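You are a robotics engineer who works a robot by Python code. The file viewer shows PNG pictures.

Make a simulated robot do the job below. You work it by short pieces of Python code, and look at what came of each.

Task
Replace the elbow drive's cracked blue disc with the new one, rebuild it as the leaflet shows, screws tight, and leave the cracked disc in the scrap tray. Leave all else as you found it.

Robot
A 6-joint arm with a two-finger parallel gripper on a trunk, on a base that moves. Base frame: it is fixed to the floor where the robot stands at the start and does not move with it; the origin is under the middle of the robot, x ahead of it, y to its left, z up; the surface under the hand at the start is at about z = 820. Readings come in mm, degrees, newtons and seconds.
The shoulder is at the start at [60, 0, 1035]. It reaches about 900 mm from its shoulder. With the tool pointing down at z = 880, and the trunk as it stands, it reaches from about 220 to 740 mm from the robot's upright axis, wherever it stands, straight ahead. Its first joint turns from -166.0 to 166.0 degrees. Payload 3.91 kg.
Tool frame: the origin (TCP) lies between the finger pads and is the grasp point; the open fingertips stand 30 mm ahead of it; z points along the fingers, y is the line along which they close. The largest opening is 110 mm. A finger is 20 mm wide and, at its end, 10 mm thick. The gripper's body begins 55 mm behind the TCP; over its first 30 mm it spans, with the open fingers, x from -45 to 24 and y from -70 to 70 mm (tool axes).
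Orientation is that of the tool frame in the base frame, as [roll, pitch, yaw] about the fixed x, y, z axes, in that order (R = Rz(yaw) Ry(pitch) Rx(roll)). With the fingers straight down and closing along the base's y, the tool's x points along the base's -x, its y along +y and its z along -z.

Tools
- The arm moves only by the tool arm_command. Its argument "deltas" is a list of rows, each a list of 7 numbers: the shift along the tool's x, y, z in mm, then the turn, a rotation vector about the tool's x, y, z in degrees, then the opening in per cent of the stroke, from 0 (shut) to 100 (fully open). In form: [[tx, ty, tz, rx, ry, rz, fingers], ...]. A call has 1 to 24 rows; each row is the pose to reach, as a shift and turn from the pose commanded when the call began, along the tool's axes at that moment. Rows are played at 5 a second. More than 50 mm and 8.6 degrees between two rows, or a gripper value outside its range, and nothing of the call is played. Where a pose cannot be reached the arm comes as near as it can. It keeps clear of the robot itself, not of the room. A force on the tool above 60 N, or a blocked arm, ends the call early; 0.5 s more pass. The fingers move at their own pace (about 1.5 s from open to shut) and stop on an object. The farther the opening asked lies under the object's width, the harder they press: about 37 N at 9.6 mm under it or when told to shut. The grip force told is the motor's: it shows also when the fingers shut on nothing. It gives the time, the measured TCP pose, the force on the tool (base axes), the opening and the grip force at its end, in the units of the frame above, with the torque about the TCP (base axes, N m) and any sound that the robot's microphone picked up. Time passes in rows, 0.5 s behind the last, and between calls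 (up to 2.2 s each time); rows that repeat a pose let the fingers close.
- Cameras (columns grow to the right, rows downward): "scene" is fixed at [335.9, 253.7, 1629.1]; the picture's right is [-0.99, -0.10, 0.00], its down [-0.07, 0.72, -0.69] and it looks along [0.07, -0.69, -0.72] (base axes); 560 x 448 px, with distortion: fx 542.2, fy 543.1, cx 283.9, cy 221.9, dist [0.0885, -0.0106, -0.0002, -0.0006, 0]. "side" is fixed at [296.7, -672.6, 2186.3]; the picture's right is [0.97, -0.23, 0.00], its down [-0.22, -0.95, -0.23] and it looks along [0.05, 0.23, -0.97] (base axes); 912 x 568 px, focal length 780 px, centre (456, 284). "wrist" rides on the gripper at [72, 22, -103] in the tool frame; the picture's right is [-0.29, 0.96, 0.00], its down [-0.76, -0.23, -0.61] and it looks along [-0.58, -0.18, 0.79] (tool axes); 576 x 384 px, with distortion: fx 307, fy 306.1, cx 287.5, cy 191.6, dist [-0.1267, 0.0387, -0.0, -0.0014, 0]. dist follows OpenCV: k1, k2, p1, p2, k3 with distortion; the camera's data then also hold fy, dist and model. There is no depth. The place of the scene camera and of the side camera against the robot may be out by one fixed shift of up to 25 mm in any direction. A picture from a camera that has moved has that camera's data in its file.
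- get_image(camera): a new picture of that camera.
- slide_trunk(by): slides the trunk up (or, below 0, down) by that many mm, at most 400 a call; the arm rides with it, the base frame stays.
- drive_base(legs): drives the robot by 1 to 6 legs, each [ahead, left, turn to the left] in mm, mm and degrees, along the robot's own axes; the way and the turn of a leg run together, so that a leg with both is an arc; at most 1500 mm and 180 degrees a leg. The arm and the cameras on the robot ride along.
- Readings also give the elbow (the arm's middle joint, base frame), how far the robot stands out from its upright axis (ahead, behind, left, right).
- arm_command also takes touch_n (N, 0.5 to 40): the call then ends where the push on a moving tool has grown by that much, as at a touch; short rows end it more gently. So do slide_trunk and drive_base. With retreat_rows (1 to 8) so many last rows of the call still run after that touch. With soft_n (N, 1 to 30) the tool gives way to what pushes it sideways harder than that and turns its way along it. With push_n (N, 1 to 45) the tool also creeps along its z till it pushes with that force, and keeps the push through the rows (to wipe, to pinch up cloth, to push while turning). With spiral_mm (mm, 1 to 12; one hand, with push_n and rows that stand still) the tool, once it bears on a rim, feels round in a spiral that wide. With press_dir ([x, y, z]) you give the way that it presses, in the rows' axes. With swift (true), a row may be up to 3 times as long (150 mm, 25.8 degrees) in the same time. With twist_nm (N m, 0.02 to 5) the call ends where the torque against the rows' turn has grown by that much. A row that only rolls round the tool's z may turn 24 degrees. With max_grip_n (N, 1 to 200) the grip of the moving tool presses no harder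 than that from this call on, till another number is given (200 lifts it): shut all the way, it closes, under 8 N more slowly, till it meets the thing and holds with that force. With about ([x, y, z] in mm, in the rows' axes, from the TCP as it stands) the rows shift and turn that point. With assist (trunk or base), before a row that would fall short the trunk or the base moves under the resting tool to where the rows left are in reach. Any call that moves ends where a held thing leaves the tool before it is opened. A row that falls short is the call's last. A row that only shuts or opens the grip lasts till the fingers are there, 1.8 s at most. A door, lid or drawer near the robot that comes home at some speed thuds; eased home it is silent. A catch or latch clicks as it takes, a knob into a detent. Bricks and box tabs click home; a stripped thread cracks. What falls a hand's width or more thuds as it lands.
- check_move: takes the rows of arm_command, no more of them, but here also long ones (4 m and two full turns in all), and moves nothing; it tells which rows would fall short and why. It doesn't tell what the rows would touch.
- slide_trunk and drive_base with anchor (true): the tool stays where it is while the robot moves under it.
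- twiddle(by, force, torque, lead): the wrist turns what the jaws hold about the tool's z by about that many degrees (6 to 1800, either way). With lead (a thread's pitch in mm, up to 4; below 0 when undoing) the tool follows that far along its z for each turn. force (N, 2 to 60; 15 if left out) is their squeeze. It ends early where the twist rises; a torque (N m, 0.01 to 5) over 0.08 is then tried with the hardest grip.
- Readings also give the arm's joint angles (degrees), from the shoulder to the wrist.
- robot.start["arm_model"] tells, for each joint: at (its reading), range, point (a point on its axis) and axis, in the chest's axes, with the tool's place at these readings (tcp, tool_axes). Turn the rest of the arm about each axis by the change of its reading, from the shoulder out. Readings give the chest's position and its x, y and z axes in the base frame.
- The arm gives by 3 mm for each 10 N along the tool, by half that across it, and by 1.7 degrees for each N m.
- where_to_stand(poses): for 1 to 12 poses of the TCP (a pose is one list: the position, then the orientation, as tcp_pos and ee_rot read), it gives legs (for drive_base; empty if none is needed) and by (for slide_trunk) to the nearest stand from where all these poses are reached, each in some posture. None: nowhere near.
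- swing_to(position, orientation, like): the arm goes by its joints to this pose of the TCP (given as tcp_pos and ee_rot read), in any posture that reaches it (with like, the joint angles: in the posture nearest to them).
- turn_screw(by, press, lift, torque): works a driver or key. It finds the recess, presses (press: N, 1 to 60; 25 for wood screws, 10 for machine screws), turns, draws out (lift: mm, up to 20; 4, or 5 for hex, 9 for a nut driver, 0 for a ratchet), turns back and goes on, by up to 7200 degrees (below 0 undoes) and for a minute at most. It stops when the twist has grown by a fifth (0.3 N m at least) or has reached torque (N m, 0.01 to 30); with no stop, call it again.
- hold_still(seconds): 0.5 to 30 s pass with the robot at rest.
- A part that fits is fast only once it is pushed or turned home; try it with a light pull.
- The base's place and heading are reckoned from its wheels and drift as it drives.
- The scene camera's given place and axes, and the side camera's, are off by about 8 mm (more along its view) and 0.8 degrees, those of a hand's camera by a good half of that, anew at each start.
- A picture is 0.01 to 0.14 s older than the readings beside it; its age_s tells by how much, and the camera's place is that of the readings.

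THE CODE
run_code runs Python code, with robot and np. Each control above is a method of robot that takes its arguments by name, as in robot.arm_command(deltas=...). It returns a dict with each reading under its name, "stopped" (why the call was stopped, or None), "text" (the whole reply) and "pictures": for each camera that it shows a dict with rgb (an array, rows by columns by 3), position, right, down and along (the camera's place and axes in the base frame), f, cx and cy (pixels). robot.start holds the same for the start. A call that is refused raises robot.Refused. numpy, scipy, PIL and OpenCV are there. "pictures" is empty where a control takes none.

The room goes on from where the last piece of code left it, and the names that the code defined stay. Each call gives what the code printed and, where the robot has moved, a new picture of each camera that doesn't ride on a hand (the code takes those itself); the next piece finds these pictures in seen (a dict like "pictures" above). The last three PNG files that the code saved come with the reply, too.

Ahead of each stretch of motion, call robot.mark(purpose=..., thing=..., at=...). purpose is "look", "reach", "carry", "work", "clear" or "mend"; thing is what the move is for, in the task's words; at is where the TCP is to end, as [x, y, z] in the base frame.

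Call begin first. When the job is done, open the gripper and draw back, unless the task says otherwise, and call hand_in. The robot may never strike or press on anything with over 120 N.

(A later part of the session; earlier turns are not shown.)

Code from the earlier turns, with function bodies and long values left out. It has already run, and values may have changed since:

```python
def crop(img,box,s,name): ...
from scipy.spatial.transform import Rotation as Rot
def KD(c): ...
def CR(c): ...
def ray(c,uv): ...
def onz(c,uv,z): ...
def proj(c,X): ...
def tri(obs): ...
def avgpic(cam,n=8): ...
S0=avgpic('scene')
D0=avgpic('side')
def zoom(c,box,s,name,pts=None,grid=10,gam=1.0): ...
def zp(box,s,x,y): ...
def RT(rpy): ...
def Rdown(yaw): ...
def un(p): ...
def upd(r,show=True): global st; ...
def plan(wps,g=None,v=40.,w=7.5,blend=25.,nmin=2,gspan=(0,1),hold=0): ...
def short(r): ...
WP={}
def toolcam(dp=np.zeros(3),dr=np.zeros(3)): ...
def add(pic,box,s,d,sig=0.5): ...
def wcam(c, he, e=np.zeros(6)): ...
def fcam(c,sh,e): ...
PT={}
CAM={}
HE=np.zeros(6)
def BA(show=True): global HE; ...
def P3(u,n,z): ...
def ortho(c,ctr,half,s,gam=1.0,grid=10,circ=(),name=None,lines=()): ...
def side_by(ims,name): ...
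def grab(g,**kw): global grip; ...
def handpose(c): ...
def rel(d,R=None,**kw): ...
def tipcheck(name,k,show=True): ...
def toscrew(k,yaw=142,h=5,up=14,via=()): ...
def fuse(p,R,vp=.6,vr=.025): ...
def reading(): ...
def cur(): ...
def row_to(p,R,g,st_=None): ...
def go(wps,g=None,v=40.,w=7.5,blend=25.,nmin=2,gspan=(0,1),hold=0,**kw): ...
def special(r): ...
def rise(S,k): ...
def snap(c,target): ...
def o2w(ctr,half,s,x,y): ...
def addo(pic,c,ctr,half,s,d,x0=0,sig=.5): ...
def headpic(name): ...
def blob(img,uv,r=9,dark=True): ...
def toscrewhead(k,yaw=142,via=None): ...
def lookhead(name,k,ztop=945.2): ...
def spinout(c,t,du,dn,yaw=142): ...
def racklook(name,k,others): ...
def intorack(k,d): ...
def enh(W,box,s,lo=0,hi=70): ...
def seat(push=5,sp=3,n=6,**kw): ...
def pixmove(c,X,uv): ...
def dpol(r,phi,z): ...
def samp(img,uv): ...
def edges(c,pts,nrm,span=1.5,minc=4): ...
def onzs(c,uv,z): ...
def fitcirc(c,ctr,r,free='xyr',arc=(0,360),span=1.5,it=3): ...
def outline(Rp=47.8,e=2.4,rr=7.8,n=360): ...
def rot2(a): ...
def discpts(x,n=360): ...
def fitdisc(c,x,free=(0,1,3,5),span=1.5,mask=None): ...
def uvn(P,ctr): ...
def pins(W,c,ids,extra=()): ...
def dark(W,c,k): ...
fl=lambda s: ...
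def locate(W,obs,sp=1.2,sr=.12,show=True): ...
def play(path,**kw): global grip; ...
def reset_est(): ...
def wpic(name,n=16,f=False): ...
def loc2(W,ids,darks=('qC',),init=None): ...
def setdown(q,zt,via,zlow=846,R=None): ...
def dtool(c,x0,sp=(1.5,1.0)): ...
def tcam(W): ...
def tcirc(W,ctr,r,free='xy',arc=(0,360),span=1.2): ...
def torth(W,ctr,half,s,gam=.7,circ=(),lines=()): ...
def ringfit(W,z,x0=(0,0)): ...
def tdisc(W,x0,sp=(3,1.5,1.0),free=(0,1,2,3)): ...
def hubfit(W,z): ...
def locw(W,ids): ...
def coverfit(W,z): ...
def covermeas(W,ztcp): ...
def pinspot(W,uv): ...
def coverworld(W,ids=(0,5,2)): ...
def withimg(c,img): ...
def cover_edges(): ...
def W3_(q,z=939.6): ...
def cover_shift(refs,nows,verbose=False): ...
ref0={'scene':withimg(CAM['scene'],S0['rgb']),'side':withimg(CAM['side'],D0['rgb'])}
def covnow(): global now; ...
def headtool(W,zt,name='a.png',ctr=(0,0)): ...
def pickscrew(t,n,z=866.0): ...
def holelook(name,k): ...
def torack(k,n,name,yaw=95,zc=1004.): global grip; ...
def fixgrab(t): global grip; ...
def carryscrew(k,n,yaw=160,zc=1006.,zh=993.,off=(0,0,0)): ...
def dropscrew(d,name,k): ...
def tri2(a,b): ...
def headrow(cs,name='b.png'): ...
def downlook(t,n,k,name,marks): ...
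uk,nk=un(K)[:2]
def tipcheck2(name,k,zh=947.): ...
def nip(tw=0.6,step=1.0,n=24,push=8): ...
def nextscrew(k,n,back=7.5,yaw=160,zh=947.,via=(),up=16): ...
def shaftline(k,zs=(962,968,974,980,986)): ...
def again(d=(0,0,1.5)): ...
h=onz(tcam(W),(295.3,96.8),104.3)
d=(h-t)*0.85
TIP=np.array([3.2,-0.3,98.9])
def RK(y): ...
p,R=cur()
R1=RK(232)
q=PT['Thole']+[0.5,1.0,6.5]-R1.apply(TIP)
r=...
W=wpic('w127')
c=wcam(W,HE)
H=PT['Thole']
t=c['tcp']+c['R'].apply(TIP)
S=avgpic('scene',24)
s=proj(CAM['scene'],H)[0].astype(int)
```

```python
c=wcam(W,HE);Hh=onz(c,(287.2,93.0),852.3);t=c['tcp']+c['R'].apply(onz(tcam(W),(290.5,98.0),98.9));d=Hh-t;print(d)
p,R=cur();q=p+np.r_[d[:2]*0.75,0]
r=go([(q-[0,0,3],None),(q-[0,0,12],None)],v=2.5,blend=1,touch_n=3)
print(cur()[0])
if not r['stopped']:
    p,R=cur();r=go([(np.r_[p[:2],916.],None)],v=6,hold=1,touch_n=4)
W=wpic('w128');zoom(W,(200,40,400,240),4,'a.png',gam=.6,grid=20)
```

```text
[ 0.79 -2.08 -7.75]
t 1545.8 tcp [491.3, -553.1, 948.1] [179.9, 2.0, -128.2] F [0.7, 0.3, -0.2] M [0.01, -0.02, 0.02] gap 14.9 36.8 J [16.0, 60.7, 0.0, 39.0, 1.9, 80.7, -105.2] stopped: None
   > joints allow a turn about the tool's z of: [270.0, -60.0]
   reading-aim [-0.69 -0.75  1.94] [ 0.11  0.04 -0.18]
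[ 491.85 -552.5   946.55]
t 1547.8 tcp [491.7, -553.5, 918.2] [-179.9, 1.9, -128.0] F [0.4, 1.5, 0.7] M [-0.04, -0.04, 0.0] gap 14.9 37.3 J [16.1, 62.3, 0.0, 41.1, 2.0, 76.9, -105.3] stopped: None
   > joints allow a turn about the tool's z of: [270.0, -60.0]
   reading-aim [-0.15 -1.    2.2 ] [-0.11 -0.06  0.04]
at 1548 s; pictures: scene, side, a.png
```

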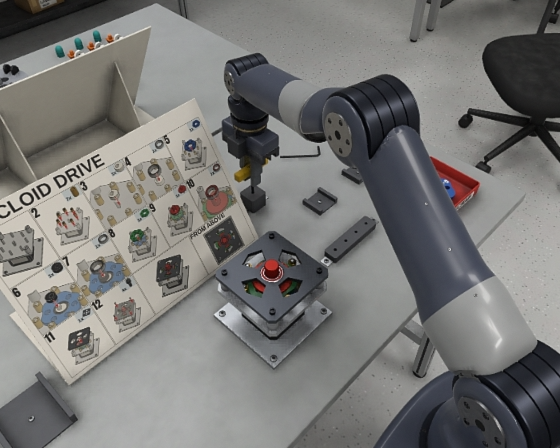

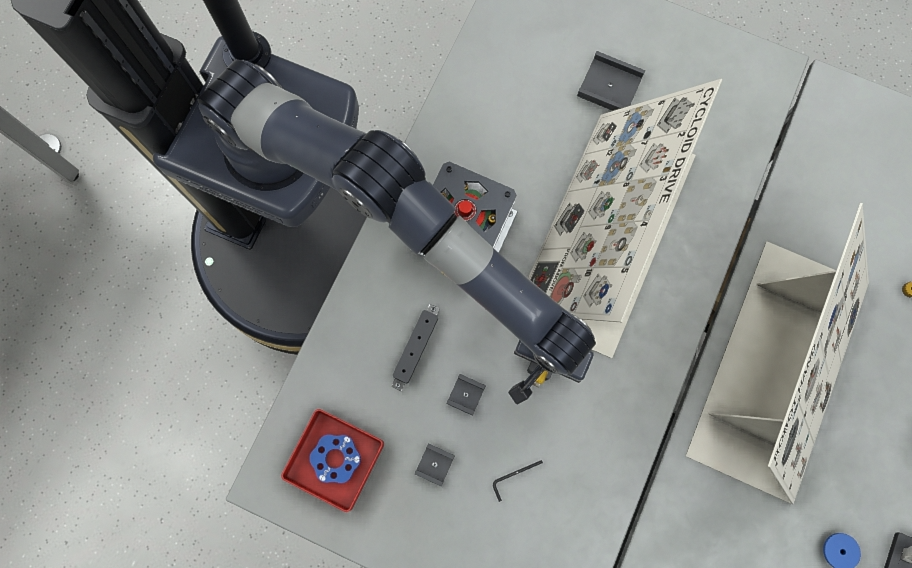

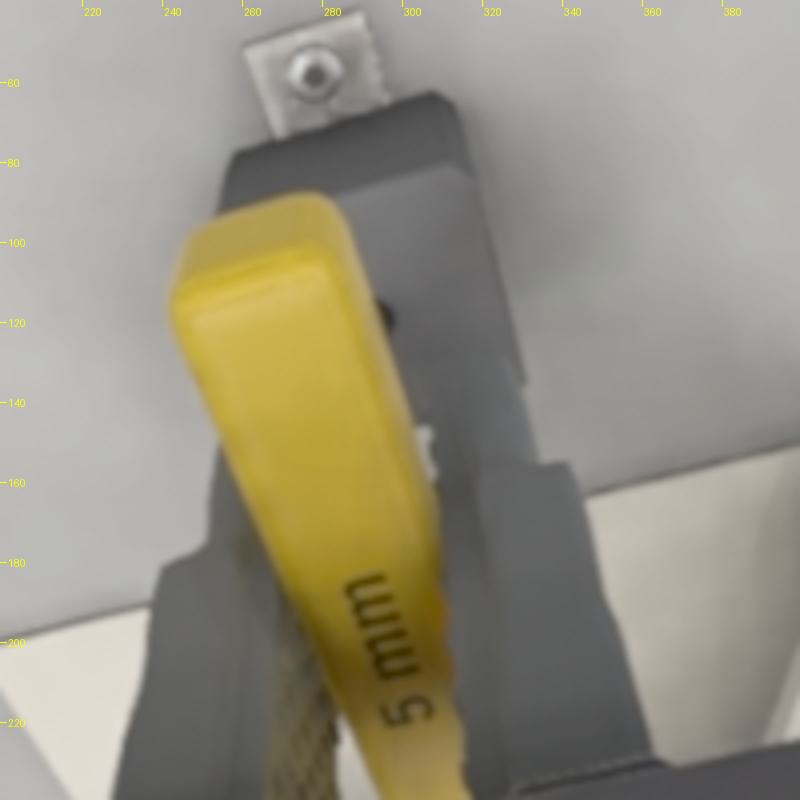

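```python
p,R=cur();E=P3(-190,540,1060)
robot.mark(purpose='clear',thing='5 mm hex key',at=[float(x) for x in E])
grab(30)
r=go([(p+[0,0,40],None),(p+[0,0,66],Rdown(232)),(P3(-150,650,1030),None),(E,None)],g=70,gspan=(.45,1),v=30,blend=12)
S=avgpic('scene',32);D_=avgpic('side',32);W=wpic('w129')
x=covnow()
def pair(a,b,box,s,name): side_by([zoom(a,box,s,name,grid=0,gam=.8),zoom(b,box,s,name,grid=0,gam=.8)],name)
pair(S0,S,(195,140,385,380),4,'a.png')
pair(D0,D_,(270,30,740,530),1.7,'b.png')
zoom(W,(0,0,576,384),2,'c.png',grid=0,gam=.8)
```

```text
t 1548.4 tcp [491.9, -552.4, 917.6] [180.0, 1.9, -128.0] F [-1.0, -1.0, 0.6] M [0.01, -0.01, 0.01] gap 33.1 0.0 J [16.0, 62.4, 0.0, 41.1, 2.0, 76.9, -105.2] stopped: None
   > mean force: [-0.01, -0.42, 0.63]
   > joints allow a turn about the tool's z of: [270.0, -60.0]
t 1551.3 tcp [308.9, -481.0, 1060.3] [-179.7, 0.1, -128.1] F [-0.8, -0.7, -0.3] M [0.02, -0.02, -0.02] gap 76.7 0.0 J [28.0, 28.6, 0.0, 74.1, 0.2, 77.1, -116.9] stopped: None
   > joints allow a turn about the tool's z of: [290.0, -50.0]
   reading-aim [0.35 1.18 0.3 ] [-0.11 -0.3  -0.1 ]
scene 42 du,dn,deg(u->n) [-0.11 -0.1   0.26] mad 0.04
side 48 du,dn,deg(u->n) [-0.14 -0.05  0.24] mad 0.06
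both 90 du,dn,deg(u->n) [-0.13 -0.08  0.25] mad 0.06
at 1551 s; pictures: scene, side, a.png, b.png, c.png
```

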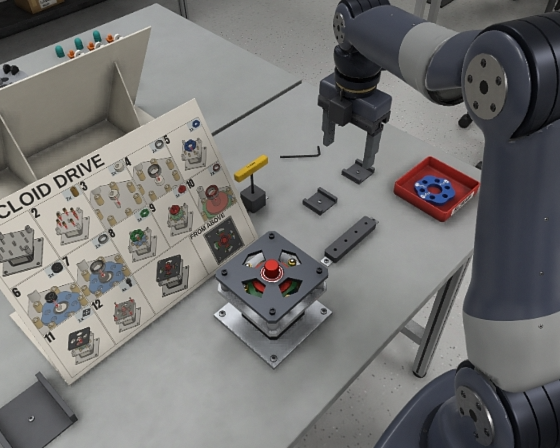

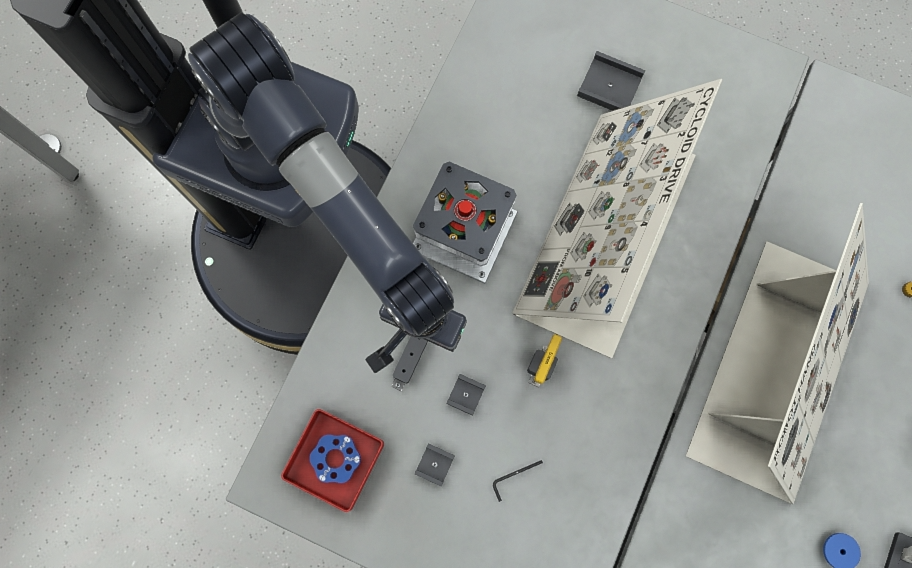

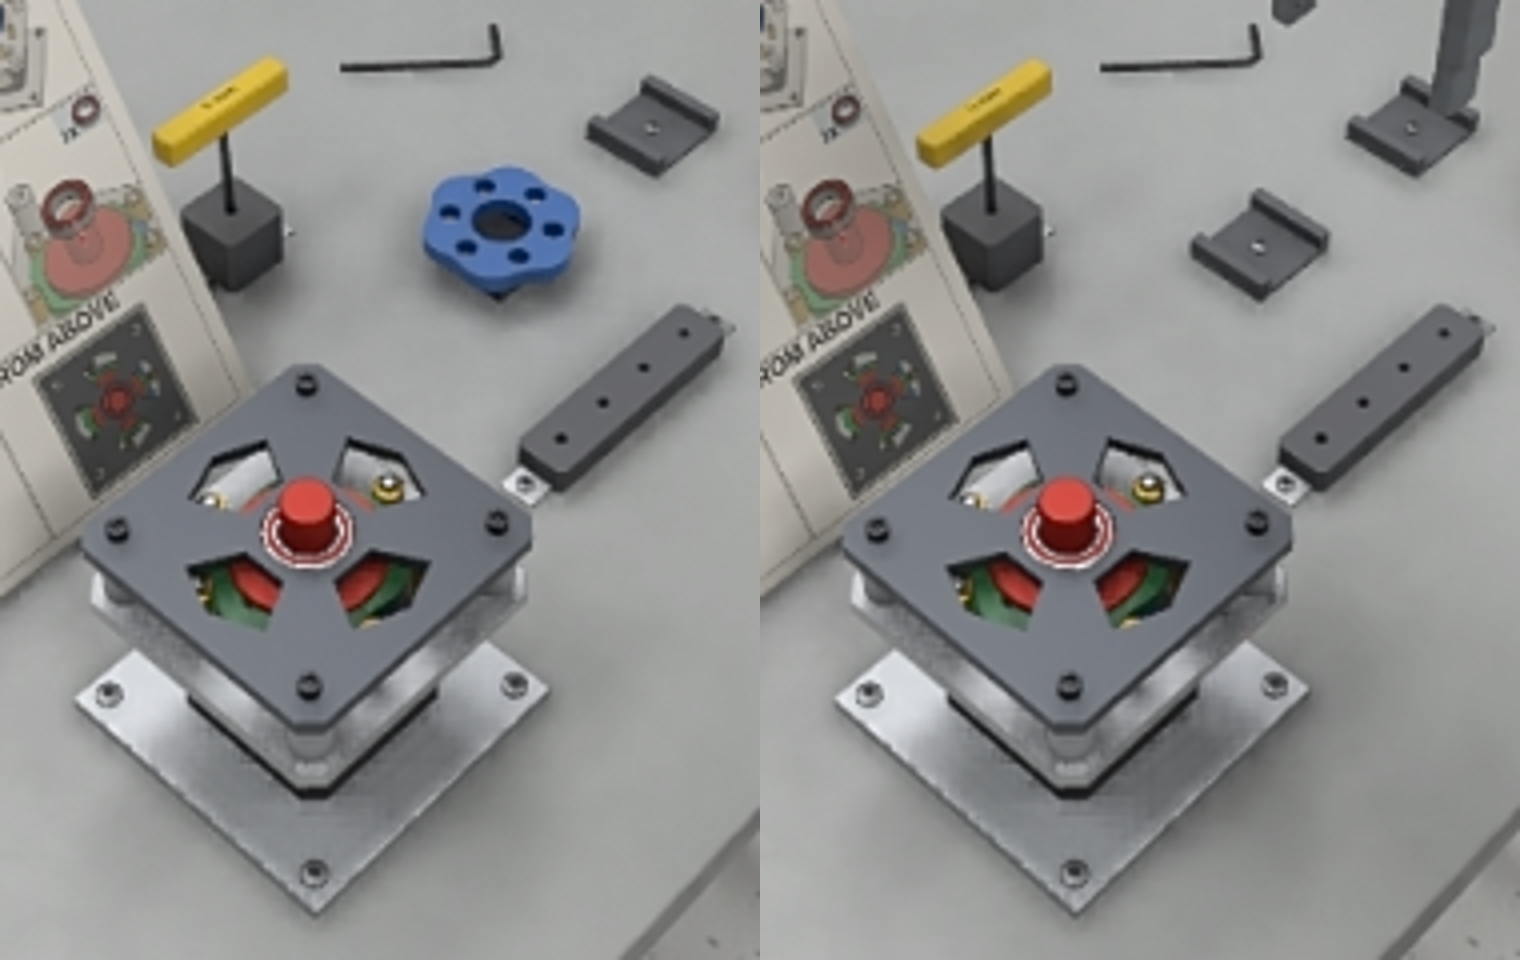

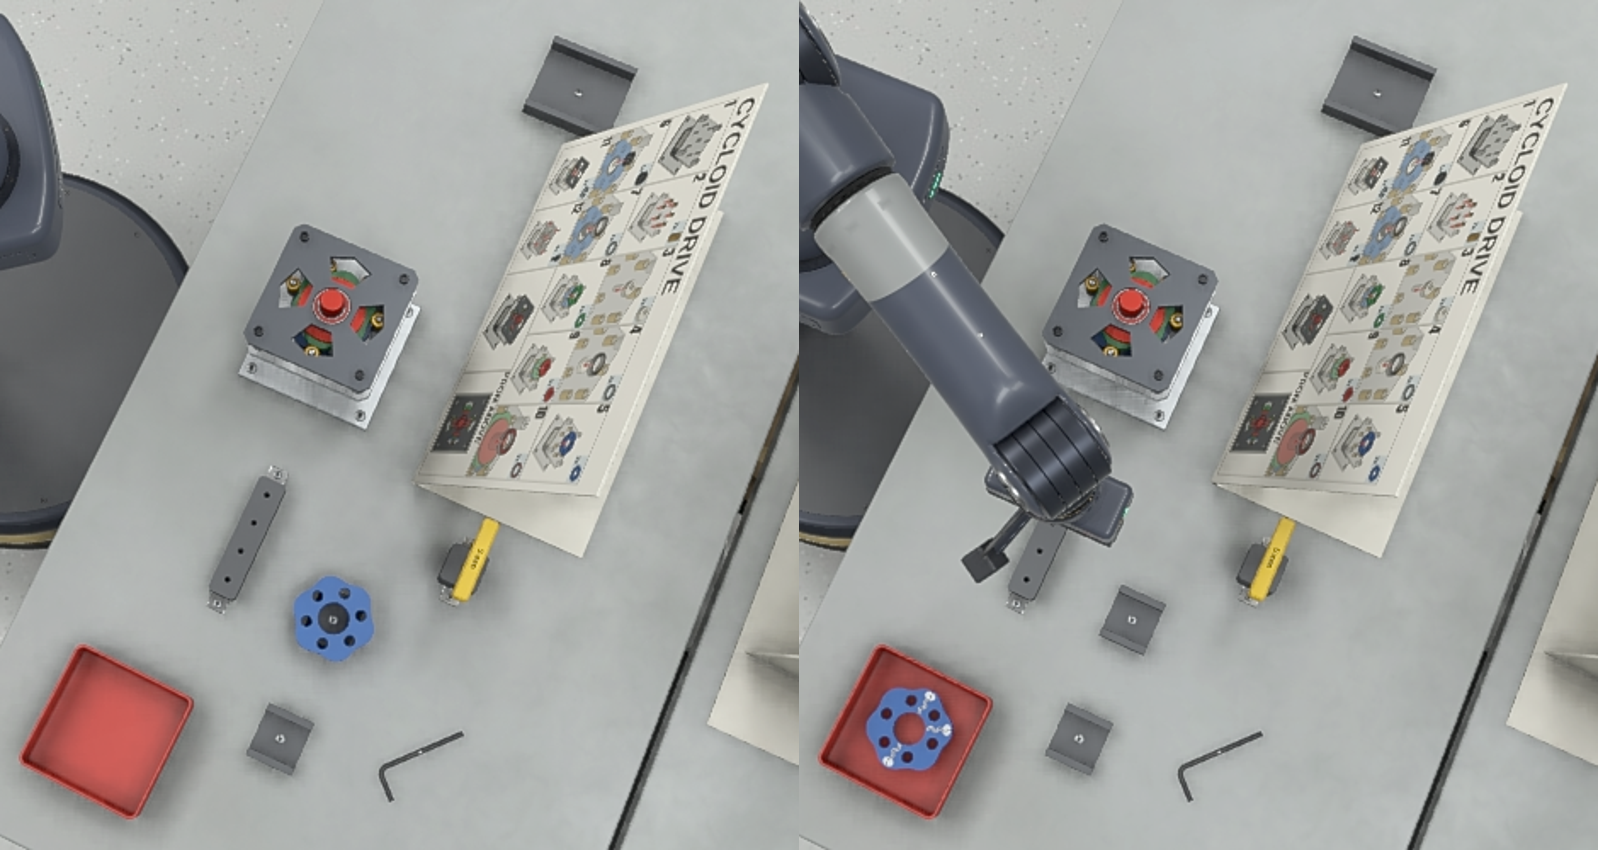

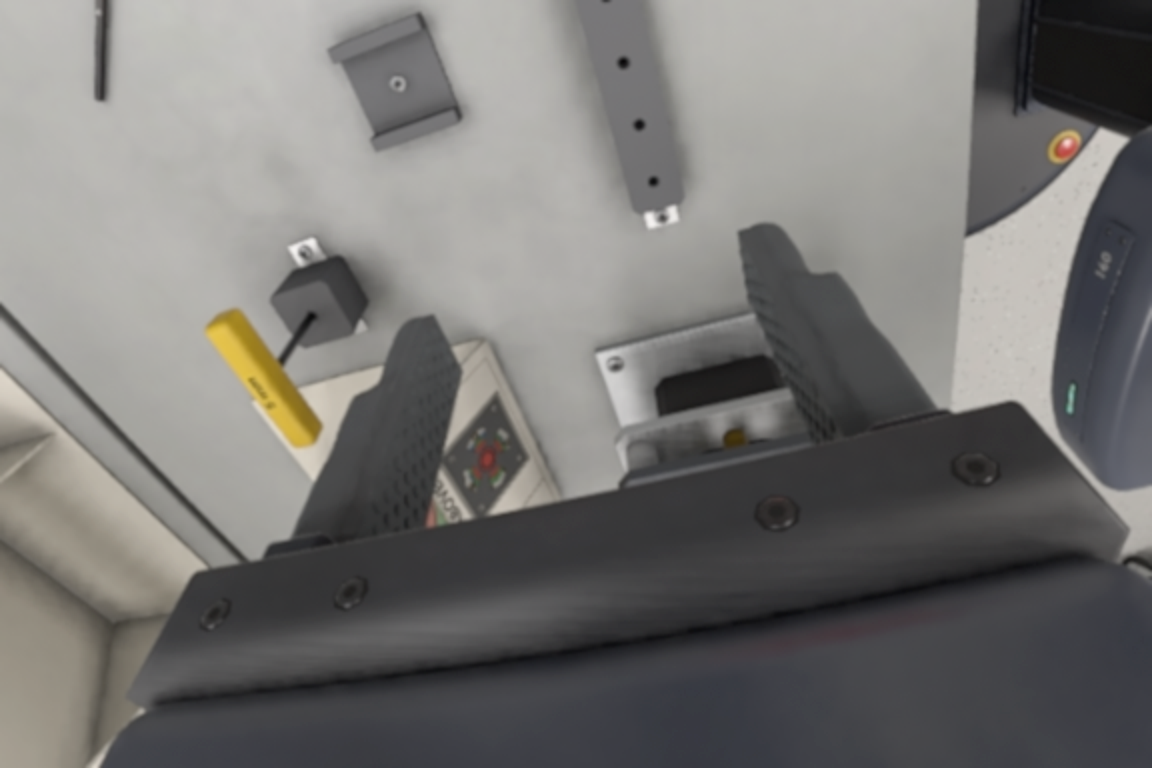

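Request:
hand_in()

```text
Handed in.
```

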